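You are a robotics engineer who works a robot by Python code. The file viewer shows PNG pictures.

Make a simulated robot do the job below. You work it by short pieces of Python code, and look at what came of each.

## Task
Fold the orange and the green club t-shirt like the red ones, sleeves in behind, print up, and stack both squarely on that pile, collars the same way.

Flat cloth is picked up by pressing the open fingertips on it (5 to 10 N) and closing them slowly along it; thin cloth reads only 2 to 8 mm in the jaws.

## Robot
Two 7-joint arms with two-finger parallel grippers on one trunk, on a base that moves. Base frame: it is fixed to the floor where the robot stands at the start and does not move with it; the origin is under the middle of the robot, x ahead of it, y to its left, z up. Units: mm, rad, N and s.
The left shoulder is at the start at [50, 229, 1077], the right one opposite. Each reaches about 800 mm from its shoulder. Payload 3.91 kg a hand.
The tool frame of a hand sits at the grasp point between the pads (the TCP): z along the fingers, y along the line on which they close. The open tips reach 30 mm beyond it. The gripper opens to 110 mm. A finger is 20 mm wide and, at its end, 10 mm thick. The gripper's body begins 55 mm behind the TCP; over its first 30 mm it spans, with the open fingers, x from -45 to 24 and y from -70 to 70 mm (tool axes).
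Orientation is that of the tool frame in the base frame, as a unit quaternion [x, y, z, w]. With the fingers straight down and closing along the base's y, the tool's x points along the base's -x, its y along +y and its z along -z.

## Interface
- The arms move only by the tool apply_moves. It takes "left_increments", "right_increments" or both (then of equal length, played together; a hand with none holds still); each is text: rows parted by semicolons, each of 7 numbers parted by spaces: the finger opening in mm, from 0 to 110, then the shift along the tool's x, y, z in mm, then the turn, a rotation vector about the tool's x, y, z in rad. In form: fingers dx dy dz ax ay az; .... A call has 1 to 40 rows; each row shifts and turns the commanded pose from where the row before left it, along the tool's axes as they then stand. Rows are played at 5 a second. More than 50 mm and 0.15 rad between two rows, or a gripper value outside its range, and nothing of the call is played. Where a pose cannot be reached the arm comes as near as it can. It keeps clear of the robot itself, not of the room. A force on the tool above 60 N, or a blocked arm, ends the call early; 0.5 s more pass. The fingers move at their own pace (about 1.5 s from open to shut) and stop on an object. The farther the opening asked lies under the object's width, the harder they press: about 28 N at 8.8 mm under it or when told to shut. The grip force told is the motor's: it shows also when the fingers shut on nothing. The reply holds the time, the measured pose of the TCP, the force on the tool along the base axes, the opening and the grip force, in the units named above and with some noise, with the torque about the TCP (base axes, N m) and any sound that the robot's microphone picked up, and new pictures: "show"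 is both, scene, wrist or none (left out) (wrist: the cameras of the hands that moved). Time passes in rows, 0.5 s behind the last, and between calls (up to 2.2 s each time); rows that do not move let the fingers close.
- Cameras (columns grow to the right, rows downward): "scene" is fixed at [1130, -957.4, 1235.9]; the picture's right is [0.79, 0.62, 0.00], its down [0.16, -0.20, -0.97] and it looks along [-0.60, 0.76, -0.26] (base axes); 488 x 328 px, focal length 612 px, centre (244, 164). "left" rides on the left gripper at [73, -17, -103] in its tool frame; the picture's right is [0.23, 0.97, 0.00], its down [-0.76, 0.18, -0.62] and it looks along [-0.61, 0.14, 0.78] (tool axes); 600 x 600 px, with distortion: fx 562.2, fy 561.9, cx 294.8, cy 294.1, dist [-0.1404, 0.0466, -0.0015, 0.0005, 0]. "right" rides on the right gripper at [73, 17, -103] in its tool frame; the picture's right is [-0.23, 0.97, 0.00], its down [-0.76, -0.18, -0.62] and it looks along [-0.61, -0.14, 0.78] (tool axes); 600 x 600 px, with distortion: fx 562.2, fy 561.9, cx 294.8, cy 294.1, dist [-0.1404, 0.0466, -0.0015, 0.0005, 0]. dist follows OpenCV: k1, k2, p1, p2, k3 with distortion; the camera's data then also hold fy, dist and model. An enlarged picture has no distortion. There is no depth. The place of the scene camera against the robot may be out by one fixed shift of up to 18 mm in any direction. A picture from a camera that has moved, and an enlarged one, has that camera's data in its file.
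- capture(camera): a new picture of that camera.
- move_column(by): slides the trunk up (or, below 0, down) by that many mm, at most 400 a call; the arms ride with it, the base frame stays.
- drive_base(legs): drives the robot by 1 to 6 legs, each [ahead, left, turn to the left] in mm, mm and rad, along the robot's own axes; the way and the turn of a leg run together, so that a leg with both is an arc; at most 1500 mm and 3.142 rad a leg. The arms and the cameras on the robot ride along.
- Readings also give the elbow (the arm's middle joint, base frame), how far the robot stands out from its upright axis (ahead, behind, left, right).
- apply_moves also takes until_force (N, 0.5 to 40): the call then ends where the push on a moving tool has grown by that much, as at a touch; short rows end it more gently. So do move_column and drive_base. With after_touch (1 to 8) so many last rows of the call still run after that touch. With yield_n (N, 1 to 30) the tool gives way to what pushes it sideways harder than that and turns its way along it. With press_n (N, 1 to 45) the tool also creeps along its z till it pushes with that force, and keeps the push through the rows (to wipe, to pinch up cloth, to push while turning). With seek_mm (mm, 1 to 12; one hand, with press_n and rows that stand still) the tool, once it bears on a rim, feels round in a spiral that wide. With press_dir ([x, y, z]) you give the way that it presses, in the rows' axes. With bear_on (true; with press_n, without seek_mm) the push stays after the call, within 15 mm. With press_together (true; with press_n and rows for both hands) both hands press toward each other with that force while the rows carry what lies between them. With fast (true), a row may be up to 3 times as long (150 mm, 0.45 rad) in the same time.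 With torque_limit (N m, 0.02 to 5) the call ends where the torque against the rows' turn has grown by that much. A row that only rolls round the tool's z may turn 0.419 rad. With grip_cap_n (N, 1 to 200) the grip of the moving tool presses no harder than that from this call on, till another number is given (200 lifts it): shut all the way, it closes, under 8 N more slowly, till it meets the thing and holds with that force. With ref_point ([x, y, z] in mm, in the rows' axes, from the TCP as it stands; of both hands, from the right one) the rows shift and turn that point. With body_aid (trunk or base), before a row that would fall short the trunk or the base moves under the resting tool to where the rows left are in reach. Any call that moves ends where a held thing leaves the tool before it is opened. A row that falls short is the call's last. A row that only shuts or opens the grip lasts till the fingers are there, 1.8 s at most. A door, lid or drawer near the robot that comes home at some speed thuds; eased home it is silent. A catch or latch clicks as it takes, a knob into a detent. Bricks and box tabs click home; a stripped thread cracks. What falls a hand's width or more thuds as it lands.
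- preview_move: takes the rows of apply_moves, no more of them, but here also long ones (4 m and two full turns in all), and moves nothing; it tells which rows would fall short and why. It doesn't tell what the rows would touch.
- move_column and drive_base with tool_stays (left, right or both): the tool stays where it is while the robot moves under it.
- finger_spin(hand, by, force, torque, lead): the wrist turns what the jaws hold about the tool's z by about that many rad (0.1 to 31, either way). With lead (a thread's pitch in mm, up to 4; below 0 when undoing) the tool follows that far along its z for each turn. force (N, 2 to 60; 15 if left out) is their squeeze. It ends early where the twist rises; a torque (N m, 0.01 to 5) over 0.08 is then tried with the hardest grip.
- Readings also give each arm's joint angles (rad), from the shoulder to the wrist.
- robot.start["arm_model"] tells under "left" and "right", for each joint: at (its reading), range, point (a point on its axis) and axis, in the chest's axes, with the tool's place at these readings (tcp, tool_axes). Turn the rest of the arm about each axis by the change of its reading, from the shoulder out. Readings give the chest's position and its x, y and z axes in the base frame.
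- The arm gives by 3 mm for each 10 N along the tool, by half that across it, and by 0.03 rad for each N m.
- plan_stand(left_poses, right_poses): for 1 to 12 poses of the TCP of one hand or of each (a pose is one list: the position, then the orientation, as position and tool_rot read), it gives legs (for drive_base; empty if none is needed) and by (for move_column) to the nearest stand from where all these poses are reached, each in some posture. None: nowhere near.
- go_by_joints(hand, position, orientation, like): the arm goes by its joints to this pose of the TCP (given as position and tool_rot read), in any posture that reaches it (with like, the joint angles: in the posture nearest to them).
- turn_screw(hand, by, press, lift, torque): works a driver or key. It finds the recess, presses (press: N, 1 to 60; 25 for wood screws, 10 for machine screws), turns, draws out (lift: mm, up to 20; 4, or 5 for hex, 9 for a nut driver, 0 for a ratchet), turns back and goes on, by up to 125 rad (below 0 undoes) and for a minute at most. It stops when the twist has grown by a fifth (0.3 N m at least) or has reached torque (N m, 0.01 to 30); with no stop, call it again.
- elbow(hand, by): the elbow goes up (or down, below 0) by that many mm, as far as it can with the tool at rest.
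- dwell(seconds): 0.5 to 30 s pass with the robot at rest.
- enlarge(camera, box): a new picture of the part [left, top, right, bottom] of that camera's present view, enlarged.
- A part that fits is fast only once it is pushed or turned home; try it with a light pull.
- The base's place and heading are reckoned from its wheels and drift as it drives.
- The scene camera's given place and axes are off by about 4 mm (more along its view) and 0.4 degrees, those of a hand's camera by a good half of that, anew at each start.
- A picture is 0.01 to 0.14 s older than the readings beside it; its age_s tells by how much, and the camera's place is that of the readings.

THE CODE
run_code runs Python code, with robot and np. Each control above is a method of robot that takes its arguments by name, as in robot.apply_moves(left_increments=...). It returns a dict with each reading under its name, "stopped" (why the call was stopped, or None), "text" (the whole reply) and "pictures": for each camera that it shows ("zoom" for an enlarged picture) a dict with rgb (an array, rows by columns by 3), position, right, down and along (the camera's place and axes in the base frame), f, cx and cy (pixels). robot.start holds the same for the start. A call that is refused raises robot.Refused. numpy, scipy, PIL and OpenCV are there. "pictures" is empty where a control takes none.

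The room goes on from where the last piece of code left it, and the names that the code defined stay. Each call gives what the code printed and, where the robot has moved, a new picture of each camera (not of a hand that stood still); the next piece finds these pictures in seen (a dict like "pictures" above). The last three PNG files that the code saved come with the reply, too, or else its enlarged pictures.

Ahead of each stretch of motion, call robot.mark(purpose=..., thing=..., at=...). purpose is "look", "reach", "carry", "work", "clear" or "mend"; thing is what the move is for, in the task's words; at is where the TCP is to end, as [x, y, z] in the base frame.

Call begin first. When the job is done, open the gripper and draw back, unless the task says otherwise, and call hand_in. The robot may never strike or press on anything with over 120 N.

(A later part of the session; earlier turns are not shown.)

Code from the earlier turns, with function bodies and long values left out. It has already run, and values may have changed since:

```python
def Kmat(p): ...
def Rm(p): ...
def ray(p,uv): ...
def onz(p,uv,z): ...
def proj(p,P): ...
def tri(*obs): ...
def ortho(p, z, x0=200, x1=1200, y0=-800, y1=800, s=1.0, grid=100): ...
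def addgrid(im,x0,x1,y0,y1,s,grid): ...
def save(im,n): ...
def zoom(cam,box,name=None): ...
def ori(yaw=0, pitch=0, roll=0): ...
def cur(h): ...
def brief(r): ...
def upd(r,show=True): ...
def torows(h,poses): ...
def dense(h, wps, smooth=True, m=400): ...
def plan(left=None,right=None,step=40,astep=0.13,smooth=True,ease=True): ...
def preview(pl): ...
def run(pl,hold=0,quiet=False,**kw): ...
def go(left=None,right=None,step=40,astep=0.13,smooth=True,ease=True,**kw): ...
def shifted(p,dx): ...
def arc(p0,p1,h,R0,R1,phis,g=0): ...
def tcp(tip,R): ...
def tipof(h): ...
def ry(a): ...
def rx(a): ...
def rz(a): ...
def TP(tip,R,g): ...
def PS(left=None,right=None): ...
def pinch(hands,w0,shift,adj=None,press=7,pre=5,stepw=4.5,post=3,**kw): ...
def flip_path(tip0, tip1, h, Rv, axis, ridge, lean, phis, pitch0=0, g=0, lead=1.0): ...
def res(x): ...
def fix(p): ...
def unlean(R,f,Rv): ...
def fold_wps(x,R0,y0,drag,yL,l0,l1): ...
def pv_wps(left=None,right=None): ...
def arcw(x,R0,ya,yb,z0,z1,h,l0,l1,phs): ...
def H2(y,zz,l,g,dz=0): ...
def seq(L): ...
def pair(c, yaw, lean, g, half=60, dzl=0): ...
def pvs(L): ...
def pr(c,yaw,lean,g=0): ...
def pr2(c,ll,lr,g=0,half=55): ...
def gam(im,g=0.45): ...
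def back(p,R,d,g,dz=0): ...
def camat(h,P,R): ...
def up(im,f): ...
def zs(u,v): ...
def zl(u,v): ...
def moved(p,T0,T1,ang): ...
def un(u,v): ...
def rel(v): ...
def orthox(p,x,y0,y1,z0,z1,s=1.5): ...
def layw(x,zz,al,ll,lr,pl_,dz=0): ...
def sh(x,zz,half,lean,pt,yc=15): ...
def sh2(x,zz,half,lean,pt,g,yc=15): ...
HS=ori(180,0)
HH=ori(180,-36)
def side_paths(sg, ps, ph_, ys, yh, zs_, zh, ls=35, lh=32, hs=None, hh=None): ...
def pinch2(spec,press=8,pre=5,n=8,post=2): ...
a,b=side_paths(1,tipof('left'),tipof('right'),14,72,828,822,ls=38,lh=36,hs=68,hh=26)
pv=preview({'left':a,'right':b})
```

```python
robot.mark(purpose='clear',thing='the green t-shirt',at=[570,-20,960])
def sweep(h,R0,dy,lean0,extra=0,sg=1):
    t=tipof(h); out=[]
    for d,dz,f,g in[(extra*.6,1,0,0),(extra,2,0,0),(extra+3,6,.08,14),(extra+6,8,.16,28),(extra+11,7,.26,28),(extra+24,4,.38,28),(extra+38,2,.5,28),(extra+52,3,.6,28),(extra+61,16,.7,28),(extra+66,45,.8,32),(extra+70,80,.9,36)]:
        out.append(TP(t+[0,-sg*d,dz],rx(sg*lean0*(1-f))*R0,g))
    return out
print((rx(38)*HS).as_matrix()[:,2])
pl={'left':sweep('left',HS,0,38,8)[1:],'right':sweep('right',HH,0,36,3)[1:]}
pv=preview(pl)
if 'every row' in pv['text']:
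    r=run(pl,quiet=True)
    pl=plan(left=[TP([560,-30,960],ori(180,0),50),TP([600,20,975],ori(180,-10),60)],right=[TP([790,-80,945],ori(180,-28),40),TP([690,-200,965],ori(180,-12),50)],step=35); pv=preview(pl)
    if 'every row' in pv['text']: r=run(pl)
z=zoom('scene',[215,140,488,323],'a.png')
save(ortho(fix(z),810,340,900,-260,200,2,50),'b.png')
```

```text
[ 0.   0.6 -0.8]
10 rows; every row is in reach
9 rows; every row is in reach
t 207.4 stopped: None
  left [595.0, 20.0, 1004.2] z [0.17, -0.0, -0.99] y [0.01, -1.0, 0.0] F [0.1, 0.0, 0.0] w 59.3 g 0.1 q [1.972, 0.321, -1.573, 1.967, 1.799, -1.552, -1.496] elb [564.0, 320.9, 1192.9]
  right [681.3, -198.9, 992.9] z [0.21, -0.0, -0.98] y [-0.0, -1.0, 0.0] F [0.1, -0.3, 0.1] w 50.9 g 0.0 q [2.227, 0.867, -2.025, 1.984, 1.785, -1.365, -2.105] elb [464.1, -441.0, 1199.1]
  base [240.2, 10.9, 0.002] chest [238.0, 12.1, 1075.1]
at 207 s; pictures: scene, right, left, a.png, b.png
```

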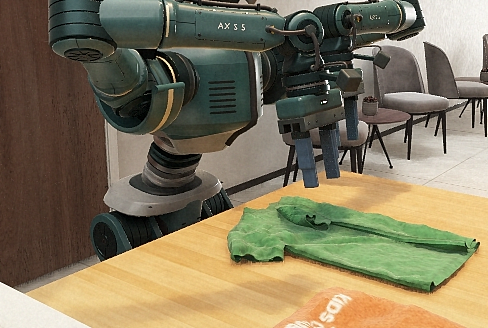

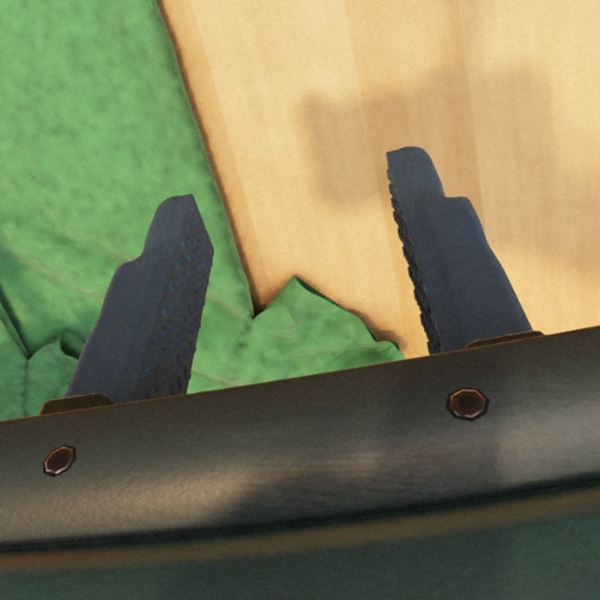

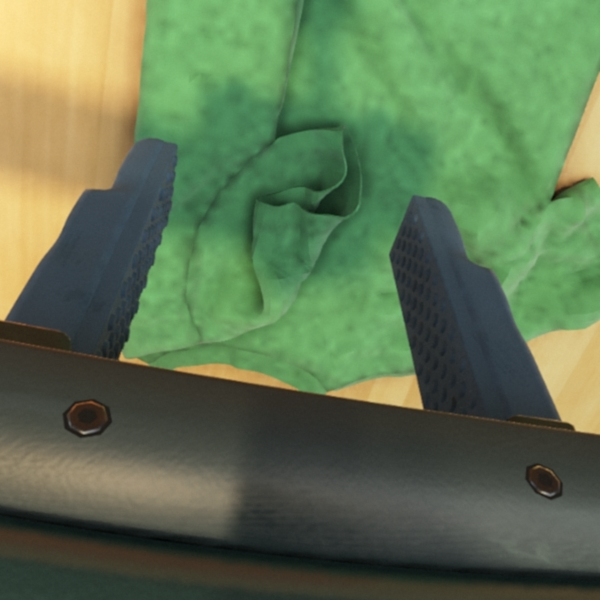

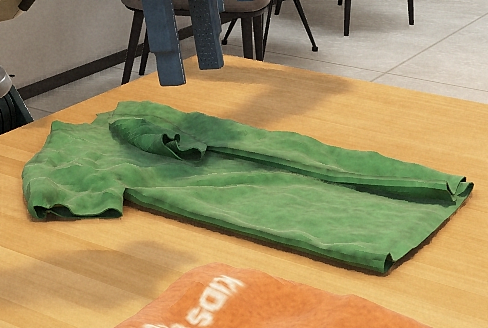

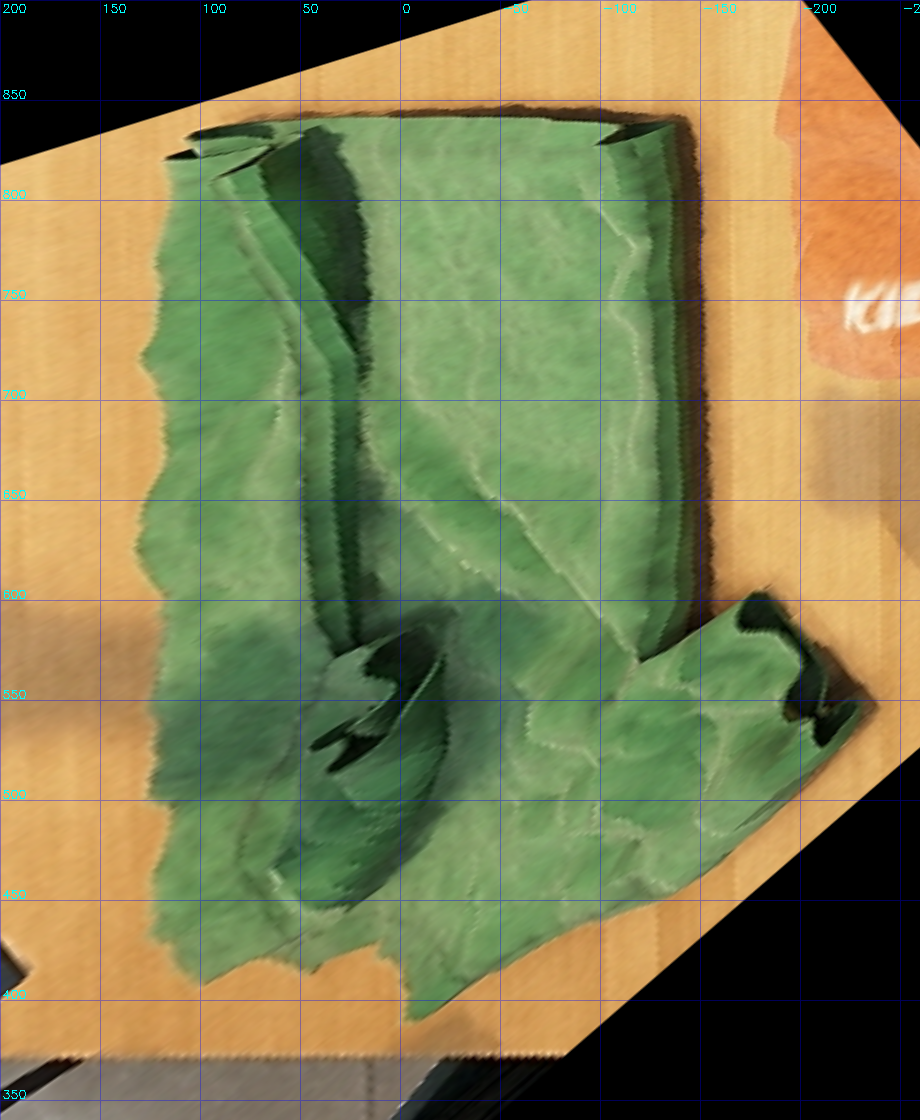

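```python
V20=dict(seen)
save(np.hstack([ortho(V20['left'],812,380,780,-220,140,1.8,50),ortho(V20['right'],812,380,780,-300,60,1.8,50)]),'a.png')
print([onz(V20['left'],uv,812) for uv in[(147,5),(135,135),(123,355)]],onz(V20['left'],(325,391),815))
print('R side',onz(V20['right'],(160,3),810),onz(V20['right'],(253,316),810),'cuff low',tri((V20['right'],(295,276)),(V20['left'],(594,179))),'cuff top',onz(V20['right'],(402,352),812))
zf=fix(z); print('cuff top scene',tri((V20['right'],(402,352)),(zf,(33,218))))
```

```text
[array([631.7,  96.4, 812. ]), array([565.2,  94.2, 812. ]), array([418.9,  87.5, 812. ])] [419.4 -50.6 815. ]
R side [ 758.9 -139.9  810. ] [ 579.7 -140.7  810. ] cuff low (array([ 600.1, -171.7,  809.1]), [0.0, 0.0]) cuff top [ 537.5 -225.3  812. ]
cuff top scene (array([ 535.6, -224.9,  806.1]), [1.7, 1.7])
at 207 s; pictures: a.png
```

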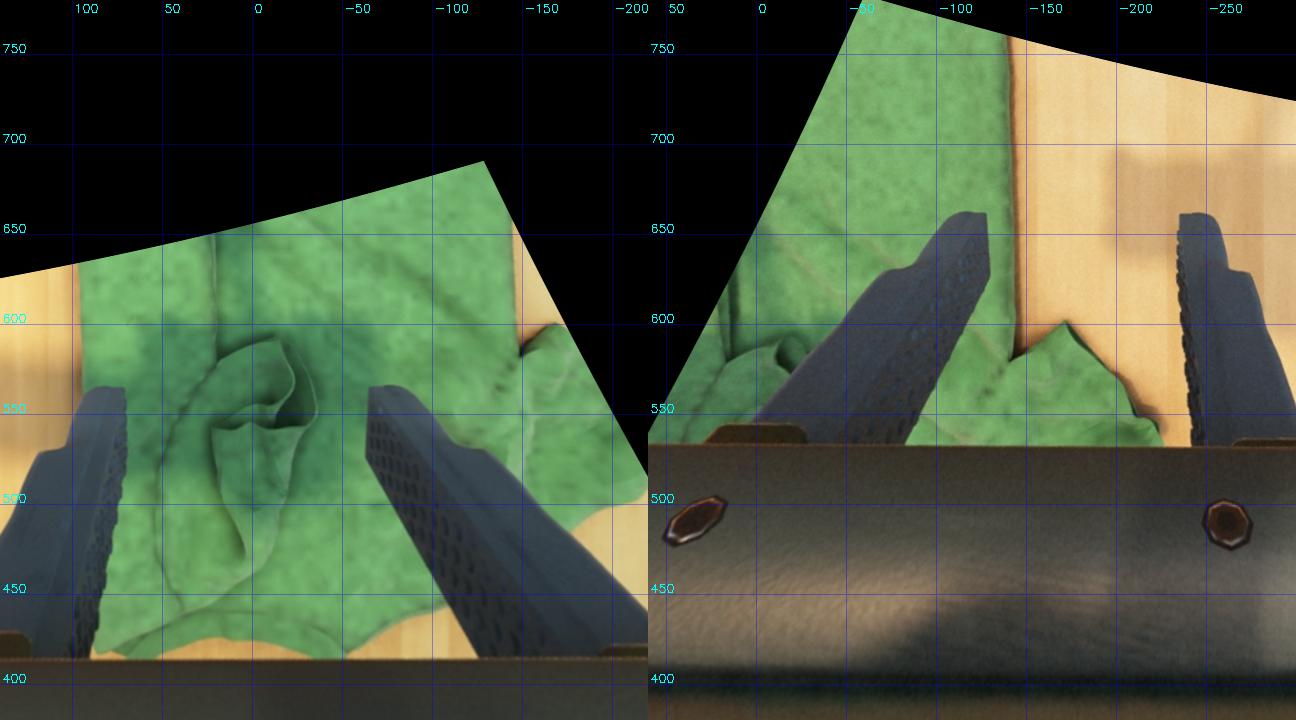

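```python
robot.mark(purpose='reach',thing='the green t-shirt, right sleeve and hem corner',at=[538,-199,865])
appR=[TP([580,-205,925],ori(180,-3),40),TP([540,-200,870],HS,36),TP([538,-199,835],HS,36)]
appL=[TP([700,-30,950],ori(180,-24),44),TP([812,-118,878],HH,30),TP([818,-122,836],HH,30)]
a,b=side_paths(-1,[538,-186,806],[824,-111,812],0,-42,845,824,ls=36,lh=34)
pv_wps(appL+b,appR+a)
pl=plan(left=appL,right=appR,step=35); pv=preview(pl)
if 'every row' in pv['text']: r=run(pl)
z=zoom('scene',[215,140,488,323],'a.png')
```

```text
every row is in reach
11 rows; every row is in reach
t 210.6 stopped: None
  left [799.9, -122.7, 860.0] z [0.58, 0.0, -0.81] y [0.0, -1.0, -0.0] F [0.2, 0.3, 0.2] w 31.0 g 0.0 q [1.649, -0.248, -1.909, 1.066, 1.173, -1.175, -1.66] elb [583.1, 148.0, 1091.1]
  right [538.5, -199.0, 866.5] z [0.0, 0.0, -1.0] y [0.0, -1.0, 0.0] F [0.0, -0.2, 0.1] w 37.9 g 0.1 q [2.04, 1.025, -2.162, 2.426, 1.593, -1.274, -1.813] elb [450.1, -472.8, 1143.9]
  base [240.2, 10.9, 0.002] chest [238.1, 12.0, 1074.5]
at 211 s; pictures: scene, right, left, a.png
```

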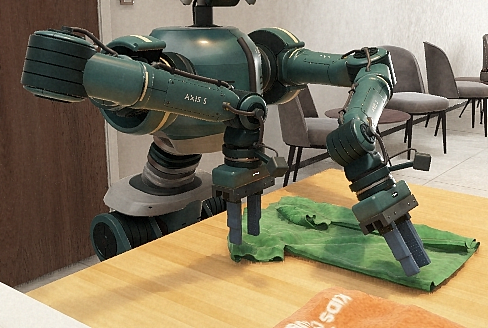

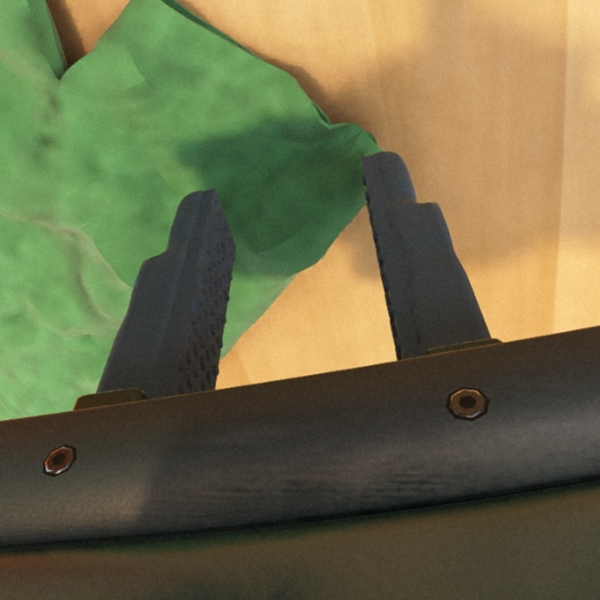

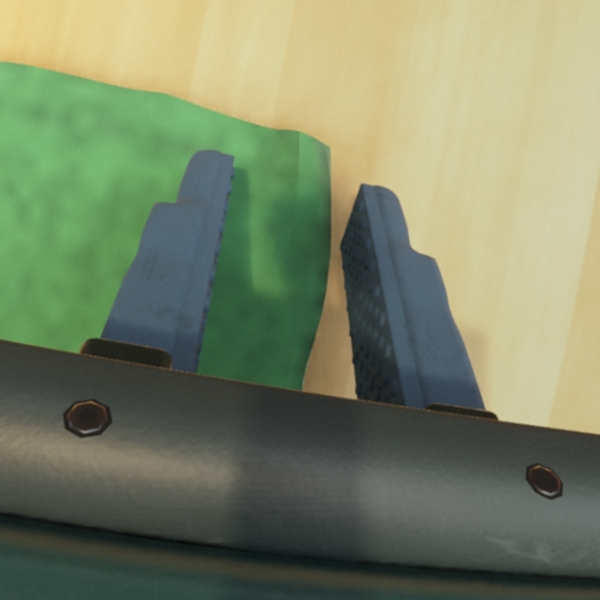

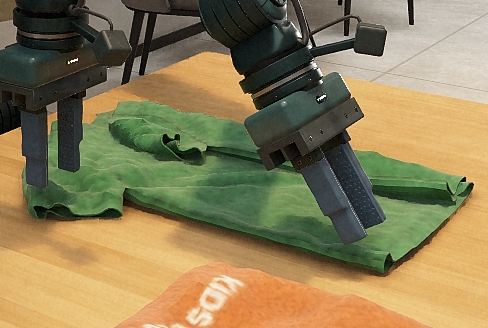

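```python
print('L: corner',onz(seen['left'],(330,148),808),onz(seen['left'],(300,130),818),'side',onz(seen['left'],(330,260),810),onz(seen['left'],(305,380),810),'hem',onz(seen['left'],(165,93),806))
print('R: cuff top',onz(seen['right'],(377,143),808),'edge',onz(seen['right'],(325,255),810),'cuff',onz(seen['right'],(332,123),812))
print(tipof('left'),tipof('right'))
```

```text
L: corner [ 840.6 -133.2  808. ] [ 841.7 -121.7  818. ] side [ 805.2 -139.6  810. ] [ 765.8 -138.9  810. ] hem [847.4 -78.6 806. ]
R: cuff top [ 538. -225.  808.] edge [ 502.3 -201.7  810. ] cuff [ 548.8 -213.   812. ]
[ 817.3 -122.6  835.6] [ 538.5 -199.   836.5]
at 211 s; pictures: none, as the robot has not moved
```

```python
go(left=[TP([821,-125,822],HH,33)],right=[TP([537,-198,816],HS,36)],step=12,quiet=True)
r=pinch2({'left':(33,[0,11,0],[0,0,-3]),'right':(36,[0,12,0],[0,0,-3])})
print(tipof('left'),tipof('right'))
```

```text
t 215.3 stopped: None
  left [810.0, -115.4, 837.0] z [0.6, -0.0, -0.8] y [-0.0, -1.0, 0.0] F [0.1, -2.1, 8.9] w 4.2 g 6.4 q [1.599, -0.239, -1.941, 1.042, 1.114, -1.122, -1.646] elb [584.9, 150.9, 1075.0]
  right [536.0, -186.6, 832.5] z [-0.0, -0.0, -1.0] y [0.0, -1.0, 0.0] F [0.0, -2.5, 7.5] w 2.4 g 27.6 q [1.927, 0.951, -2.185, 2.409, 1.471, -1.208, -1.728] elb [473.8, -459.0, 1131.0]
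  base [240.2, 10.8, 0.002] chest [237.1, 12.2, 1074.4]
[ 828.  -115.5  813. ] [ 535.9 -186.7  802.5]
at 215 s; pictures: scene, right, left
```

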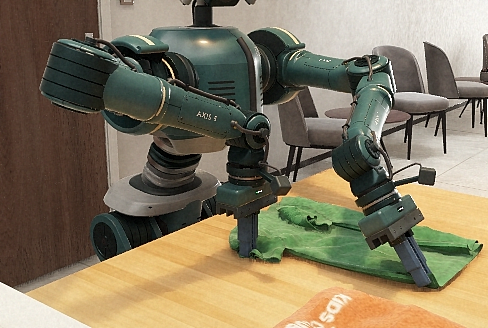

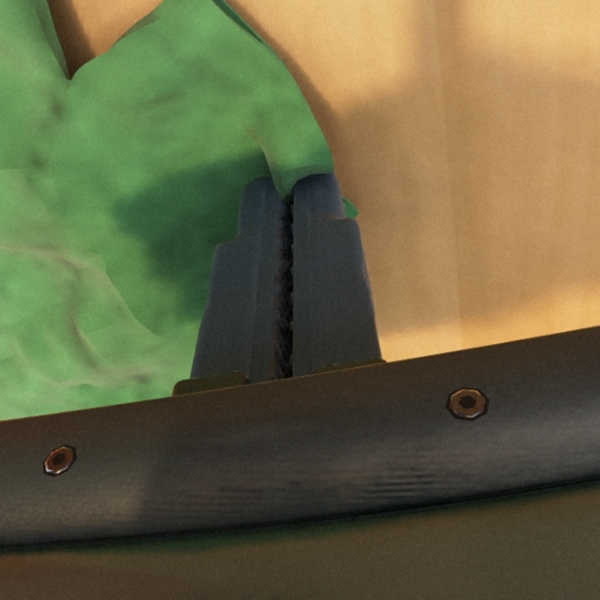

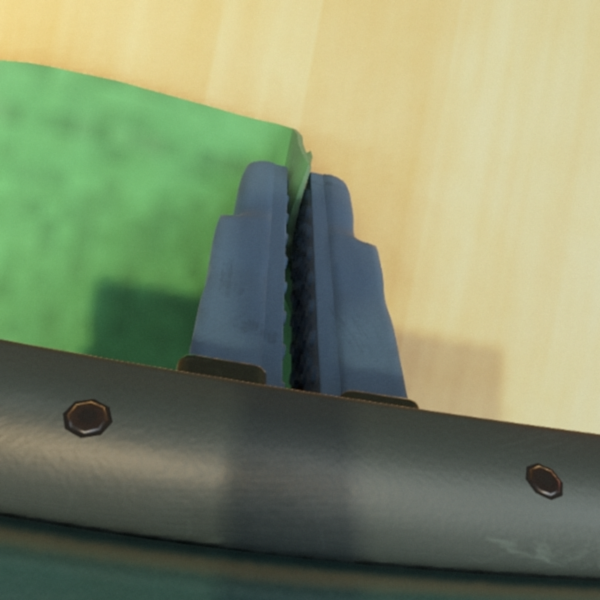

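```python
robot.mark(purpose='work',thing='fold the right side of the green t-shirt in',at=[536,22,868])
a,b=side_paths(-1,tipof('right'),tipof('left'),4,-41,844,827,ls=40,lh=34,hs=72,hh=28)
pv=preview({'left':b,'right':a})
if 'every row' in pv['text']: r=run({'left':b,'right':a})
z=zoom('scene',[215,140,488,323],'a.png')
save(ortho(fix(z),810,340,900,-260,200,2,50),'b.png')
```

```text
17 rows; every row is in reach
t 219.8 stopped: None
  left [811.2, -25.5, 842.8] z [0.58, -0.45, -0.68] y [0.01, -0.83, 0.55] F [0.2, 0.2, 0.2] w 3.8 g 5.4 q [1.515, 0.335, -1.82, 1.555, 0.838, -0.684, -1.309] elb [586.0, 324.8, 1052.1]
  right [536.1, 23.8, 865.5] z [-0.0, -0.64, -0.77] y [-0.0, -0.77, 0.64] F [0.0, -0.2, 0.5] w 2.4 g 28.1 q [1.902, -0.279, -2.023, 1.648, 2.023, -1.712, -1.401] elb [568.0, -114.0, 1160.9]
  base [240.2, 10.9, 0.002] chest [237.8, 12.3, 1073.7]
at 220 s; pictures: scene, right, left, a.png, b.png
```

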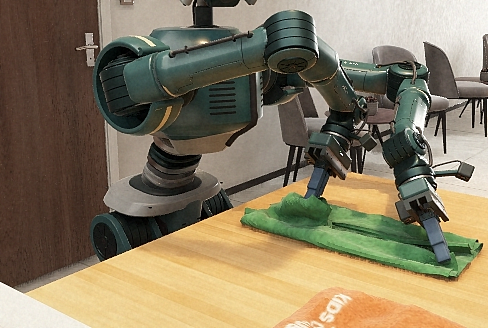

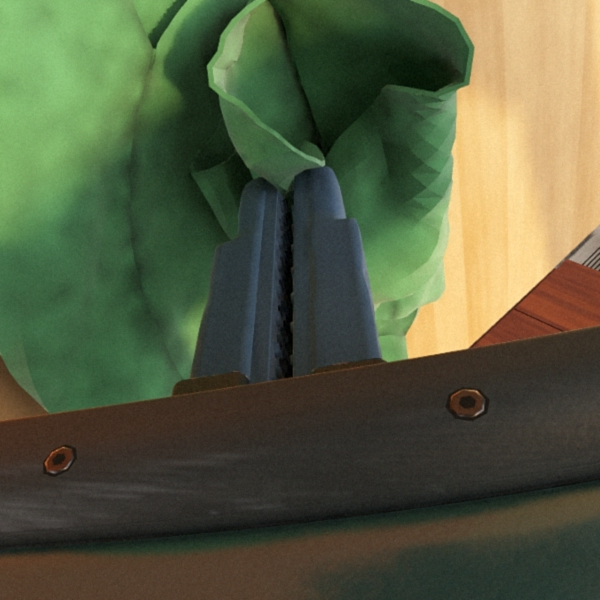

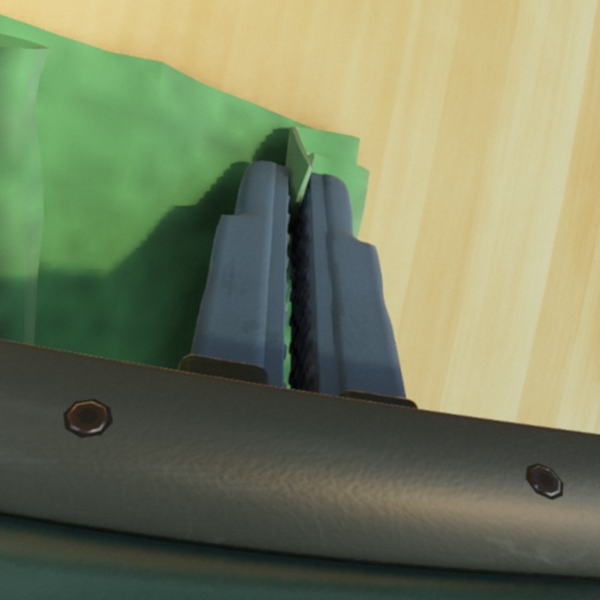

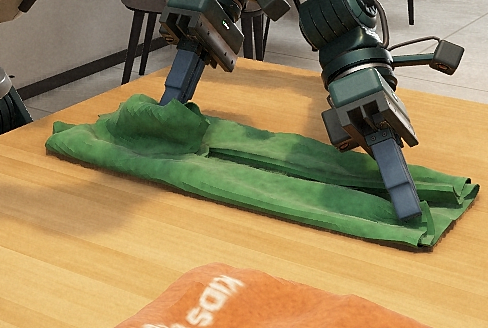

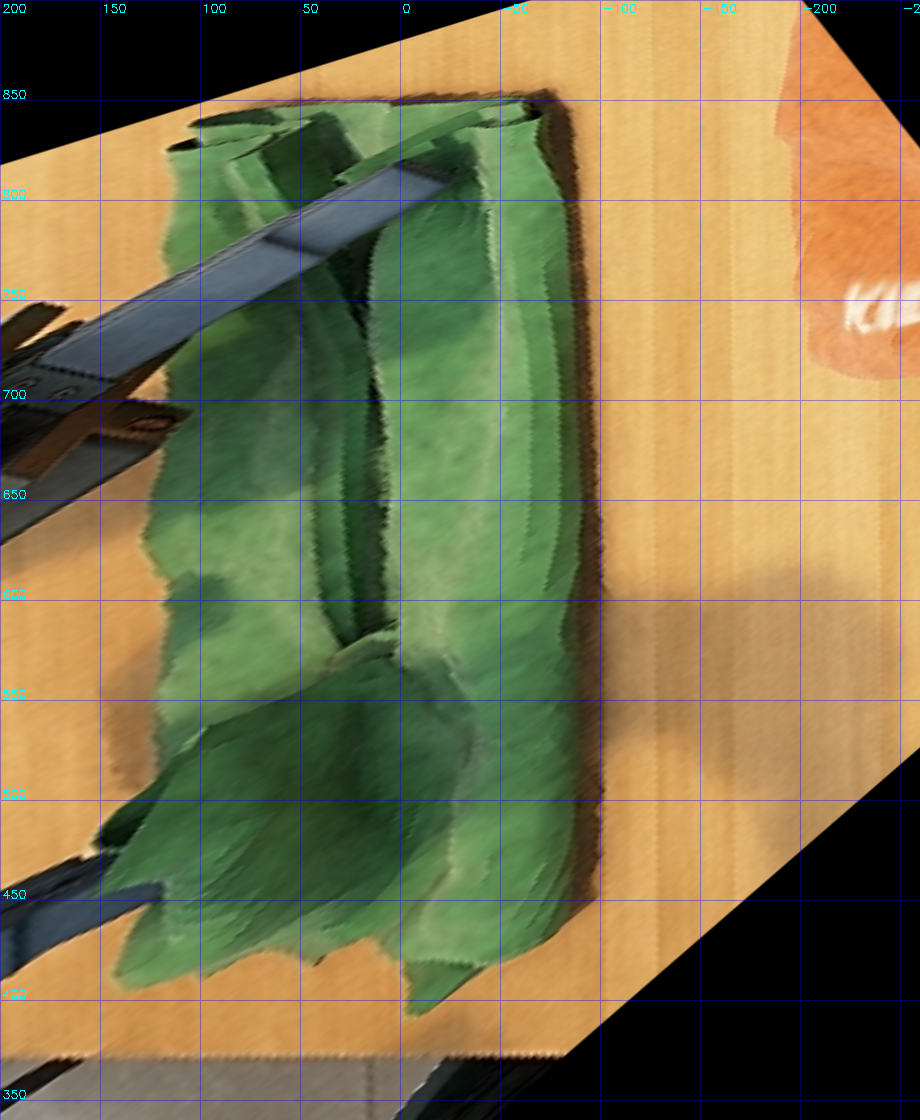

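```python
robot.mark(purpose='clear',thing='the green t-shirt',at=[560,60,990])
tR=tipof('right')
vr=[TP(tR+[0,dy,dz],rx(-ln)*HS,g) for dy,dz,ln,g in[(10,-2,38,0),(22,-6,35,0),(26,-5,32,14),(30,-5,28,28),(36,-8,24,28),(48,-12,20,28),(60,-14,15,28),(70,-12,11,28),(76,2,8,28),(78,35,4,32),(76,70,0,36)]]
pl={'left':sweep('left',HH,0,34,3,sg=-1),'right':vr}
pv=preview(pl)
if 'every row' in pv['text']:
    r=run(pl,quiet=True)
    pl=plan(left=[TP([820,60,960],ori(180+35,-16),40)],right=[TP([590,20,975],ori(180-20,-4),50)],step=35); pv=preview(pl)
    if 'every row' in pv['text']: r=run(pl)
z=zoom('scene',[215,140,488,323],'a.png')
save(ortho(fix(z),810,340,900,-260,200,2,50),'b.png')
```

```text
11 rows; every row is in reach
7 rows; every row is in reach
t 225.4 stopped: None
  left [813.1, 55.4, 988.2] z [0.22, 0.15, -0.96] y [0.57, -0.82, 0.0] F [0.3, -0.1, -0.1] w 39.2 g 0.1 q [1.881, 0.126, -1.772, 1.122, 1.642, -1.564, -1.567] elb [584.0, 260.6, 1166.0]
  right [588.1, 21.2, 1004.8] z [0.06, -0.02, -1.0] y [-0.34, -0.94, -0.0] F [0.1, -0.4, -0.1] w 49.9 g 0.0 q [2.103, 0.25, -1.712, 1.871, 2.004, -1.445, -1.236] elb [552.9, -273.0, 1228.1]
  base [240.2, 10.9, 0.002] chest [237.9, 12.0, 1075.5]
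at 225 s; pictures: scene, right, left, a.png, b.png
```

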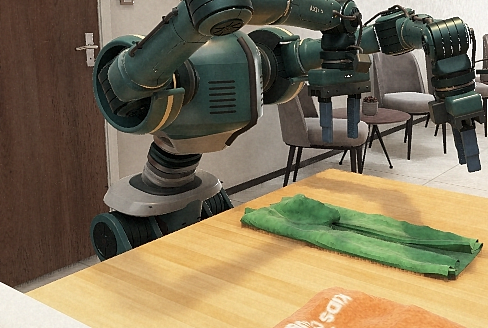

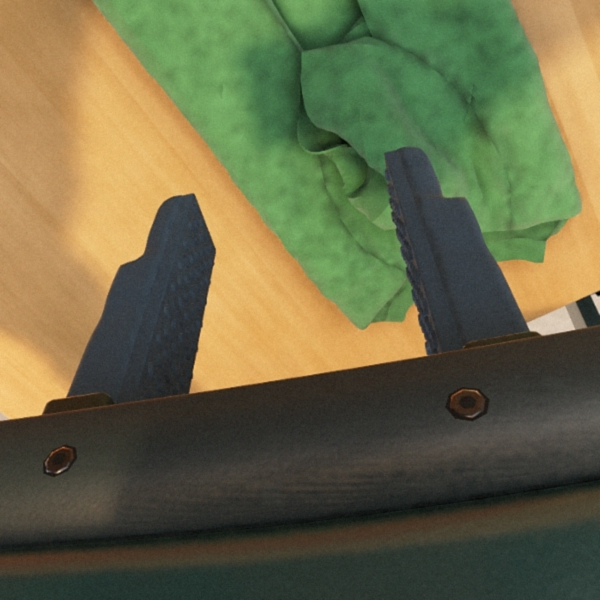

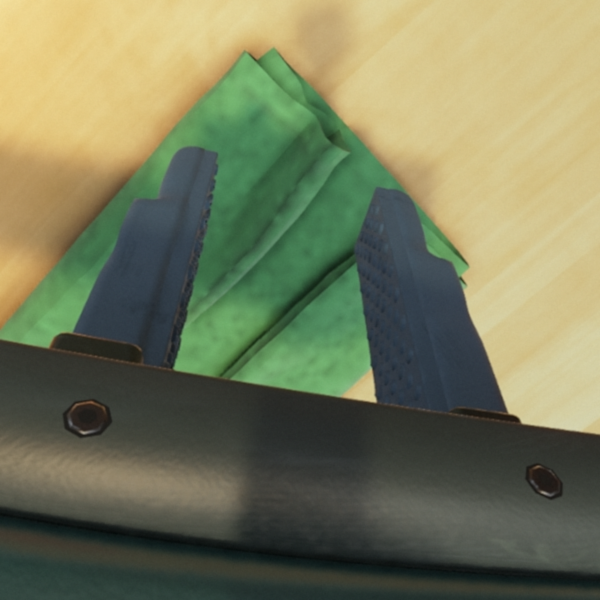

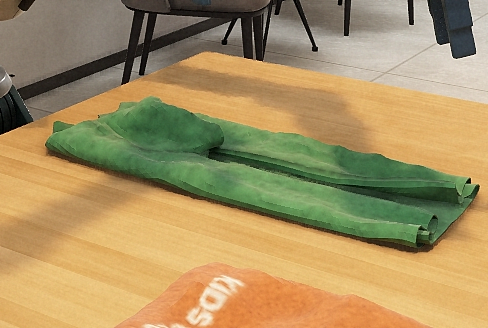

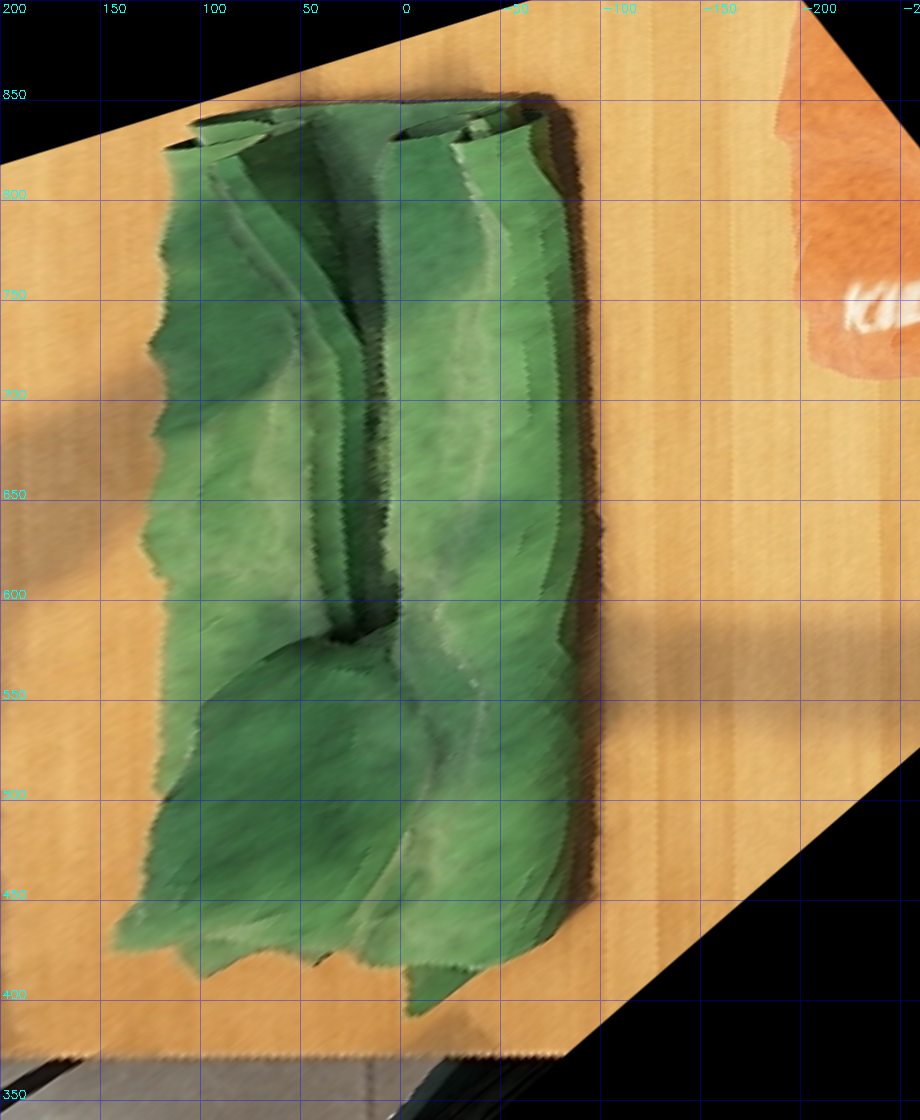

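```python
V21=dict(seen)
print('hem L',onz(V21['left'],(247,52),815),onz(V21['left'],(274,48),805),'hem R',onz(V21['left'],(467,268),810),'flap inner',onz(V21['left'],(349,152),820),onz(V21['left'],(355,255),815))
print('collar end',onz(V21['right'],(362,329),812),onz(V21['right'],(581,209),815),onz(V21['right'],(543,262),815),'edges',onz(V21['right'],(95,3),812),onz(V21['right'],(512,3),812))
def hp(x,zz,lean,pt,g,dxr=7,yl=77,yr=-48,dzl=0): return {'left':TP([x,yl,zz+dzl],ry(-lean)*ori(-90,pt),g),'right':TP([x+dxr,yr,zz],ry(-lean)*ori(90,pt),g)}
s=seq([hp(812,875,0,10,40),hp(813,835,0,10,40)])
pl=plan(left=[TP([816,80,925],ori(250,4),40)]+s['left'],right=[TP([720,-70,940],ori(112,6),44)]+s['right'],step=35); pv=preview(pl)
robot.mark(purpose='reach',thing='the hem of the green t-shirt',at=[813,82,865])
if 'every row' in pv['text']: r=run(pl)
z=zoom('scene',[340,190,488,300],'a.png')
```

```text
hem L [836.6  99.5 815. ] [847.9  91.9 805. ] hem R [849.8 -70.9 810. ] flap inner [841.4  29.5 820. ] [807.2 -17.1 815. ]
collar end [422.7  77.2 812. ] [434.2 -79.1 815. ] [410.6 -46.6 815. ] edges [673.3  88.6 812. ] [561.4 -85.7 812. ]
13 rows; every row is in reach
t 228.6 stopped: None
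  left [813.5, 83.0, 864.7] z [0.0, -0.17, -0.99] y [1.0, 0.0, 0.0] F [0.3, 0.0, 0.0] w 39.2 g 0.0 q [1.614, 0.295, -1.735, 1.1, 1.798, -1.333, -0.799] elb [589.0, 313.2, 1084.8]
  right [820.7, -54.5, 864.7] z [0.0, 0.18, -0.98] y [-1.0, 0.0, -0.0] F [-0.1, -0.4, -0.1] w 40.9 g 0.1 q [1.724, 0.244, -1.967, 1.052, 2.019, -1.223, -0.86] elb [592.1, -272.9, 1114.1]
  base [240.2, 10.9, 0.002] chest [237.9, 11.9, 1075.1]
at 229 s; pictures: scene, right, left, a.png
```

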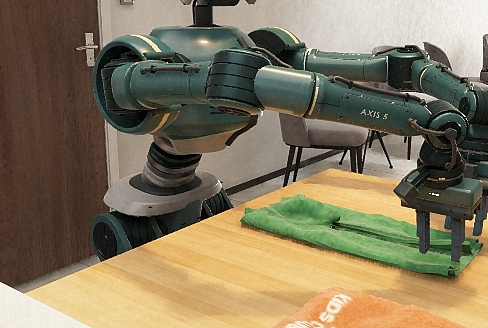

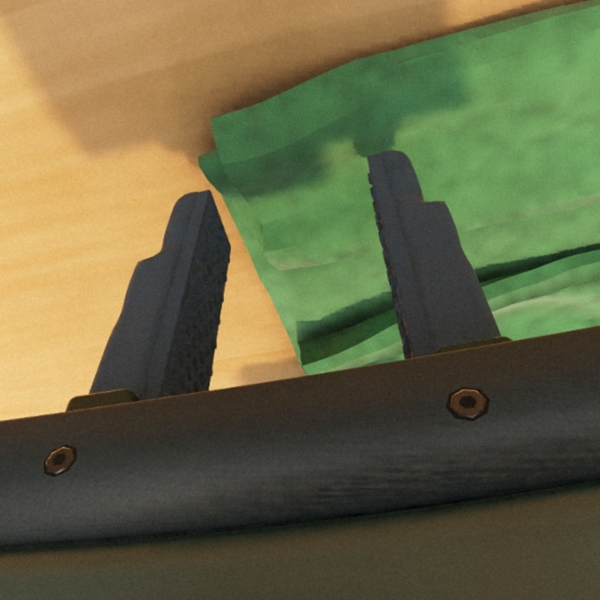

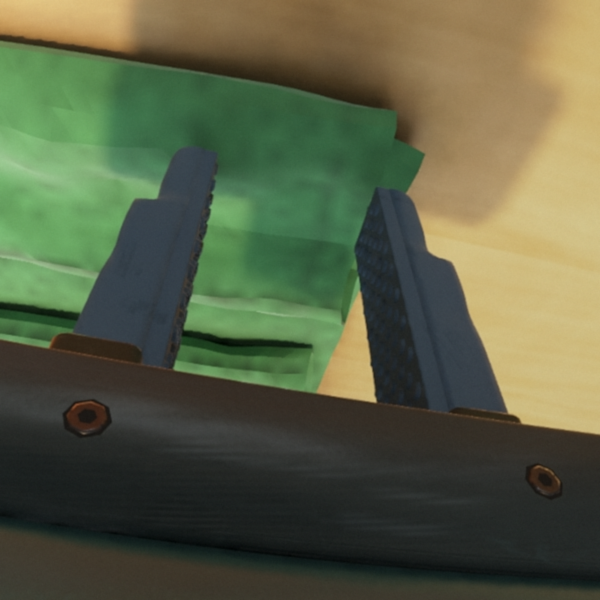

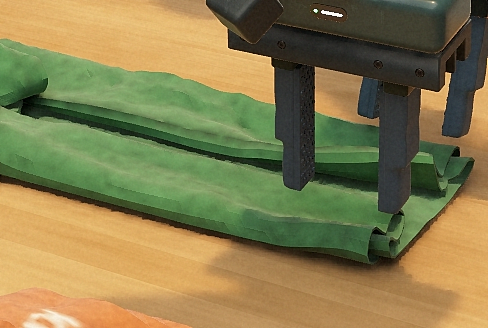

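```python
print('L outer edge',onz(seen['left'],(395,112),815),onz(seen['left'],(392,140),820),'inner',onz(seen['left'],(424,153),808),'side',onz(seen['left'],(200,70),812))
print('R outer edge',onz(seen['right'],(212,118),815),onz(seen['right'],(222,165),820),'inner',onz(seen['right'],(199,157),808),'side',onz(seen['right'],(380,52),812))
print(tipof('left'),tipof('right'))
```

```text
L outer edge [835.5 100.4 815. ] [836.3  94.7 820. ] inner [850.9  85.9 808. ] side [781.7  98.2 812. ]
R outer edge [838.3 -69.6 815. ] [839.2 -57.3 820. ] inner [848.3 -54.  808. ] side [790.6 -75.8 812. ]
[813.5  78.  835.1] [820.8 -49.2 835.2]
at 229 s; pictures: none, as the robot has not moved
```

```python
s=hp(809,818,0,10,40,dxr=2,yl=79,yr=-52,dzl=3)
go(left=[s['left']],right=[s['right']],step=10,quiet=True)
r=pinch2({'left':(40,[-12,0,0],[0,0,-4]),'right':(40,[-12,0,0],[0,0,-4])},press=9,n=10)
print(tipof('left'),tipof('right'))
z=zoom('scene',[340,190,488,300],'a.png')
```

```text
t 233.1 stopped: None
  left [797.9, 81.4, 840.9] z [0.01, -0.18, -0.98] y [1.0, 0.0, 0.01] F [2.5, 0.0, 8.2] w 4.9 g 7.0 q [1.571, 0.333, -1.737, 1.189, 1.752, -1.281, -0.749] elb [586.9, 324.0, 1071.9]
  right [800.2, -54.0, 835.3] z [0.0, 0.17, -0.98] y [-1.0, -0.0, -0.0] F [2.5, -0.6, 9.8] w 6.6 g 5.4 q [1.689, 0.286, -1.976, 1.173, 1.955, -1.15, -0.789] elb [589.9, -286.0, 1102.9]
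  base [240.2, 10.9, 0.002] chest [236.9, 12.1, 1075.1]
[798.1  76.1 811.4] [800.3 -48.8 805.8]
at 233 s; pictures: scene, right, left, a.png
```

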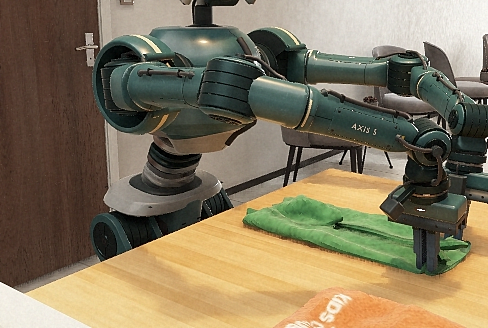

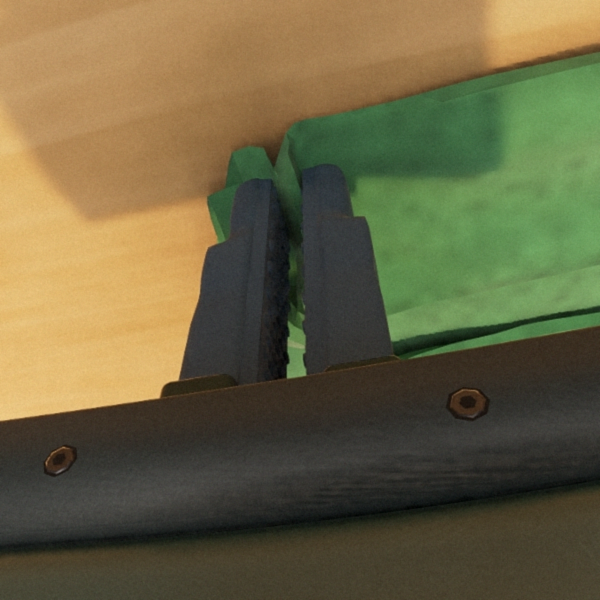

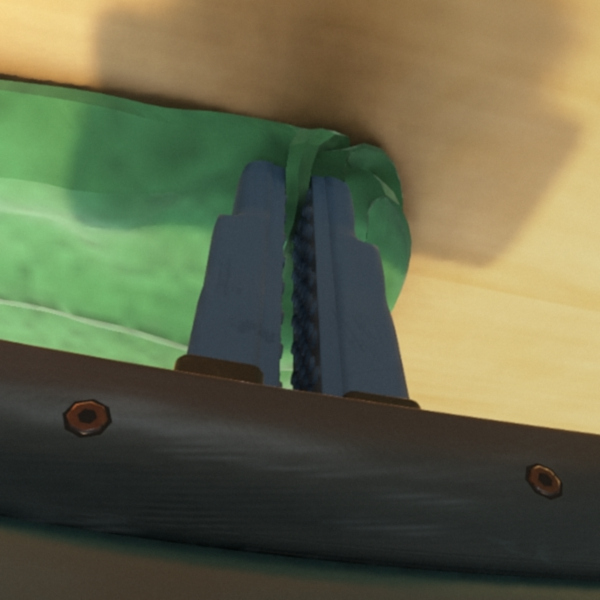

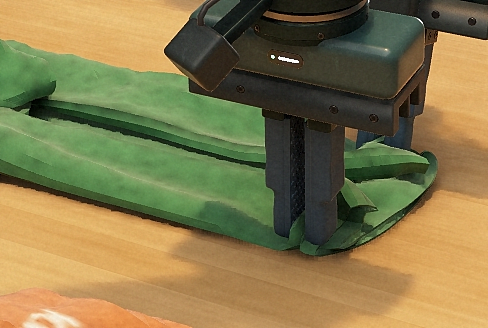

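```python
robot.mark(purpose='work',thing='fold the green t-shirt in half',at=[474,85,885])
def harc(f):
    fr=np.radians(f); x=642.5+156.5*np.cos(fr); zz=806+52*f/180+128*np.sin(fr)
    return hp(x,zz,32*f/180,10+12*f/180,0,dxr=1,yl=76-3*f/180,yr=-49-6*f/180,dzl=5)
r=run(seq([harc(f) for f in(3,9,18,28,38,48,56,60)]),quiet=True)
r=upd(robot.drive_base(legs=[[-175,0,0]]))
print(tipof('left'),tipof('right'))
pl=seq([harc(f) for f in(131,136,143,152,161,169,175,179,180)])
print(pl['left'][0][0],cur('left')[0],(pl['left'][0][1].inv()*cur('left')[1]).magnitude())
```

```text
t 237.0 stopped: None
  left [540.1, 82.3, 963.2] z [0.17, -0.24, -0.96] y [0.98, -0.0, 0.18] F [0.3, -0.2, -0.2] w 4.1 g 4.9 q [1.806, 0.59, -1.646, 1.773, 1.705, -1.295, -0.41] elb [374.1, 397.1, 1136.2]
  right [539.3, -59.4, 958.0] z [0.18, 0.24, -0.95] y [-0.98, 0.01, -0.18] F [0.1, -0.4, 0.0] w 5.9 g 4.4 q [2.018, 0.557, -1.93, 1.785, 1.855, -1.096, -0.438] elb [362.0, -364.0, 1186.0]
  base [65.1, 13.5, 0.001] chest [62.5, 12.1, 1074.5]
[545.3  75.1 934.5] [544.7 -52.3 929.4]
[528.6  83.5 971.5] [540.1  82.3 963.2] 0.24219532340660246
at 237 s; pictures: scene, right, left
```

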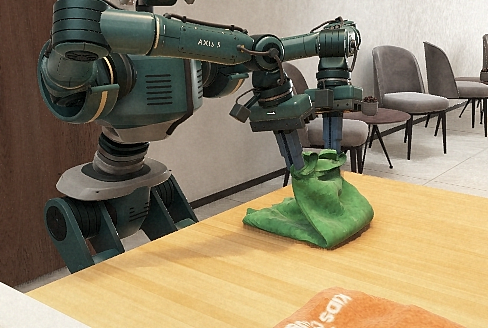

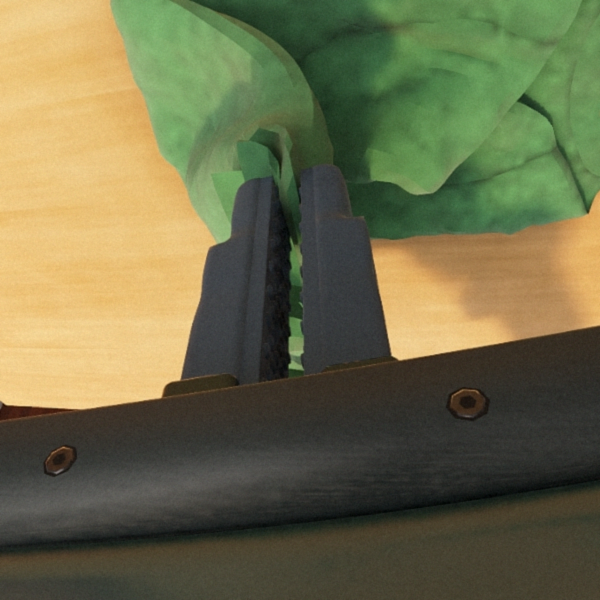

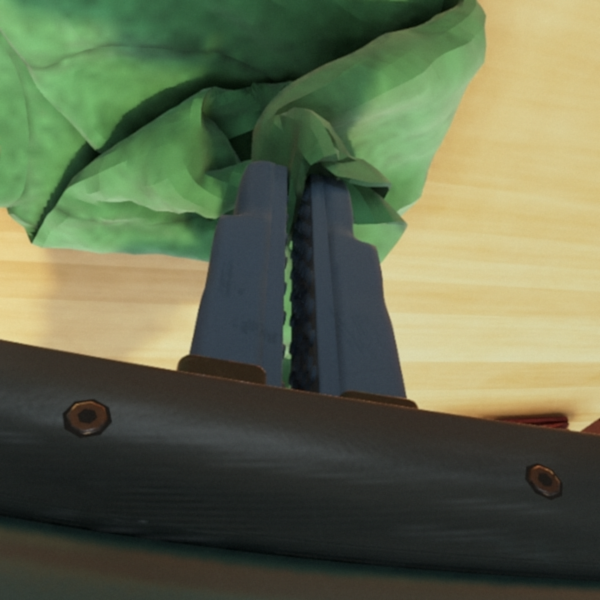

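```python
z=zoom('scene',[230,140,390,260],'b.png')
def hp2(x,zz,lean,pt,g): return hp(x,zz,lean,pt,g,dxr=0,yl=73,yr=-55,dzl=5)
pl=seq([hp2(*w,0) for w in[(541,927,15,15),(533,922,21,16),(523,913,27,18),(512,902,33,19),(502,890,38,20),(494,878,42,21),(489,868,45,22),(486,862,46,22),(486,860,46,22)]])
pv=preview(pl)
if 'every row' in pv['text']: r=run(pl)
z=zoom('scene',[230,140,390,260],'a.png')
```

```text
9 rows; every row is in reach
t 241.7 stopped: None
  left [467.2, 84.3, 884.5] z [0.66, -0.38, -0.65] y [0.7, 0.0, 0.72] F [0.6, -0.1, 0.0] w 4.1 g 4.7 q [1.545, 0.803, -1.838, 2.419, 0.469, -1.119, 0.195] elb [341.0, 451.0, 1064.0]
  right [467.0, -65.8, 879.0] z [0.67, 0.38, -0.64] y [-0.69, -0.0, -0.72] F [-0.1, -0.4, 0.1] w 5.8 g 2.8 q [1.787, 0.75, -2.115, 2.423, 0.407, -1.016, 0.394] elb [347.9, -415.0, 1116.0]
  base [63.5, 13.8, 0.002] chest [62.2, 12.1, 1074.8]
at 242 s; pictures: scene, right, left, b.png, a.png
```

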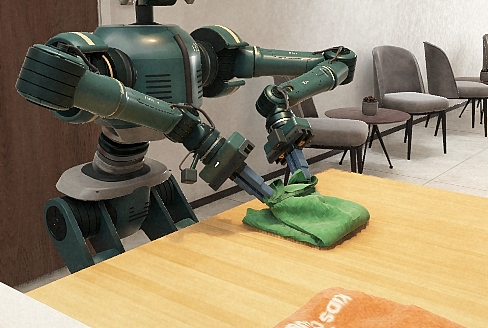

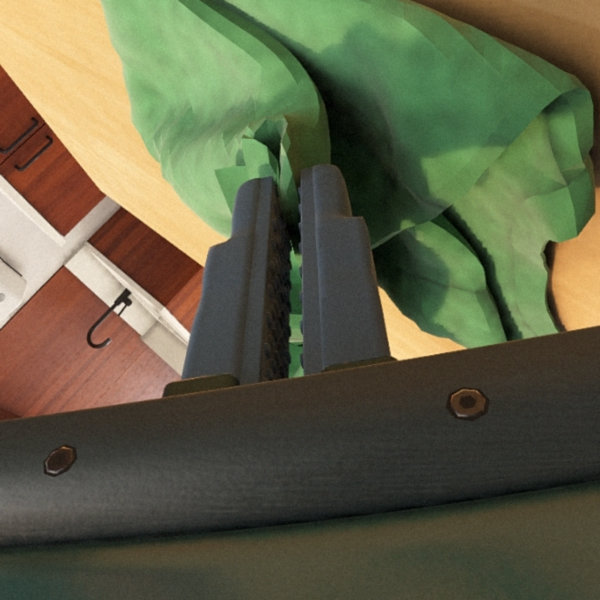

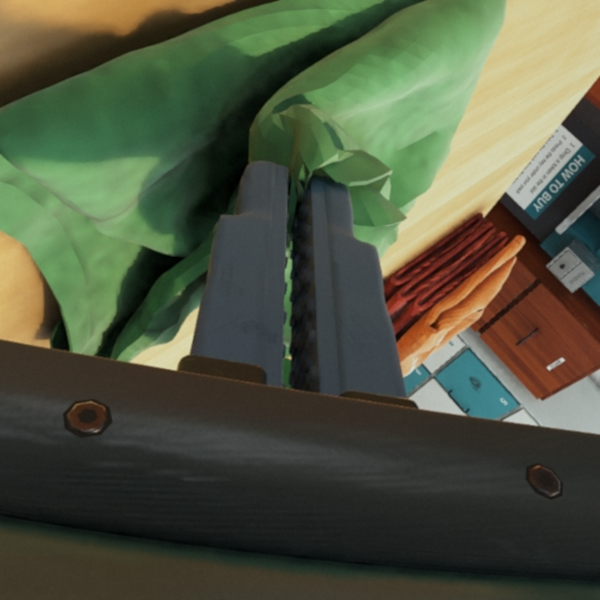

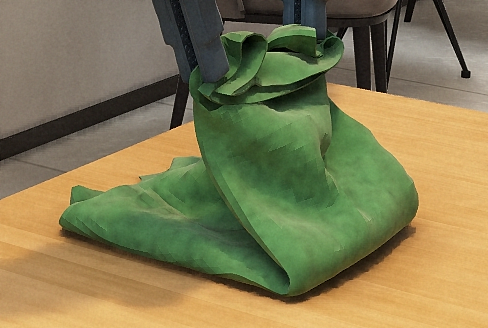

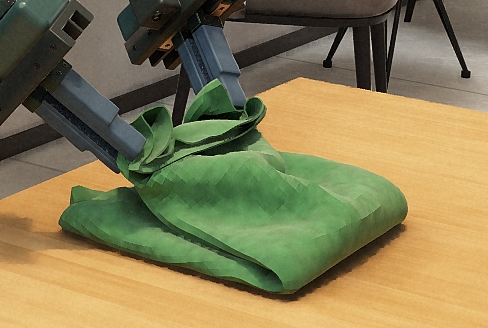

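```python
zf=fix(z)
print('fold bottom',onz(zf,(292,293),803),onz(zf,(385,232),804),'shoulder',onz(zf,(62,228),804))
o,v=ray(zf,(407,207)); print([o+v*(y-o[1])/v[1] for y in(80,95)])
```

```text
fold bottom [624.9 -68.9 803. ] [620.6  65.9 804. ] shoulder [436.2 -70.6 804. ]
[array([629.6,  80. , 820.9]), array([622.3,  95. , 814.9])]
at 242 s; pictures: none, as the robot has not moved
```

```python
robot.mark(purpose='clear',thing='the green t-shirt',at=[480,100,980])
pl=seq([hp2(*w) for w in[(481,860,44,22,0),(476,860,42,22,0),(473,863,40,22,14),(469,866,37,22,28),(462,868,33,22,30),(452,870,28,22,30),(442,874,23,22,30),(434,884,18,21,30),(432,905,13,19,32),(440,930,9,16,36)]])
pv=preview(pl)
if 'every row' in pv['text']: r=run(pl)
z=zoom('scene',[230,140,390,260],'a.png')
```

```text
10 rows; every row is in reach
t 244.6 stopped: None
  left [434.8, 81.0, 963.8] z [0.16, -0.27, -0.95] y [0.99, 0.0, 0.16] F [0.2, 0.0, -0.2] w 35.5 g 0.1 q [1.873, 0.71, -1.644, 2.171, 1.698, -1.25, -0.119] elb [350.1, 427.9, 1146.9]
  right [435.1, -63.5, 958.8] z [0.15, 0.28, -0.95] y [-0.99, 0.0, -0.15] F [-0.3, -0.2, 0.0] w 36.5 g 0.1 q [2.166, 0.679, -1.986, 2.178, 1.845, -1.004, -0.192] elb [326.0, -396.9, 1209.9]
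  base [63.5, 13.8, 0.002] chest [62.1, 12.2, 1074.5]
at 245 s; pictures: scene, right, left, a.png
```

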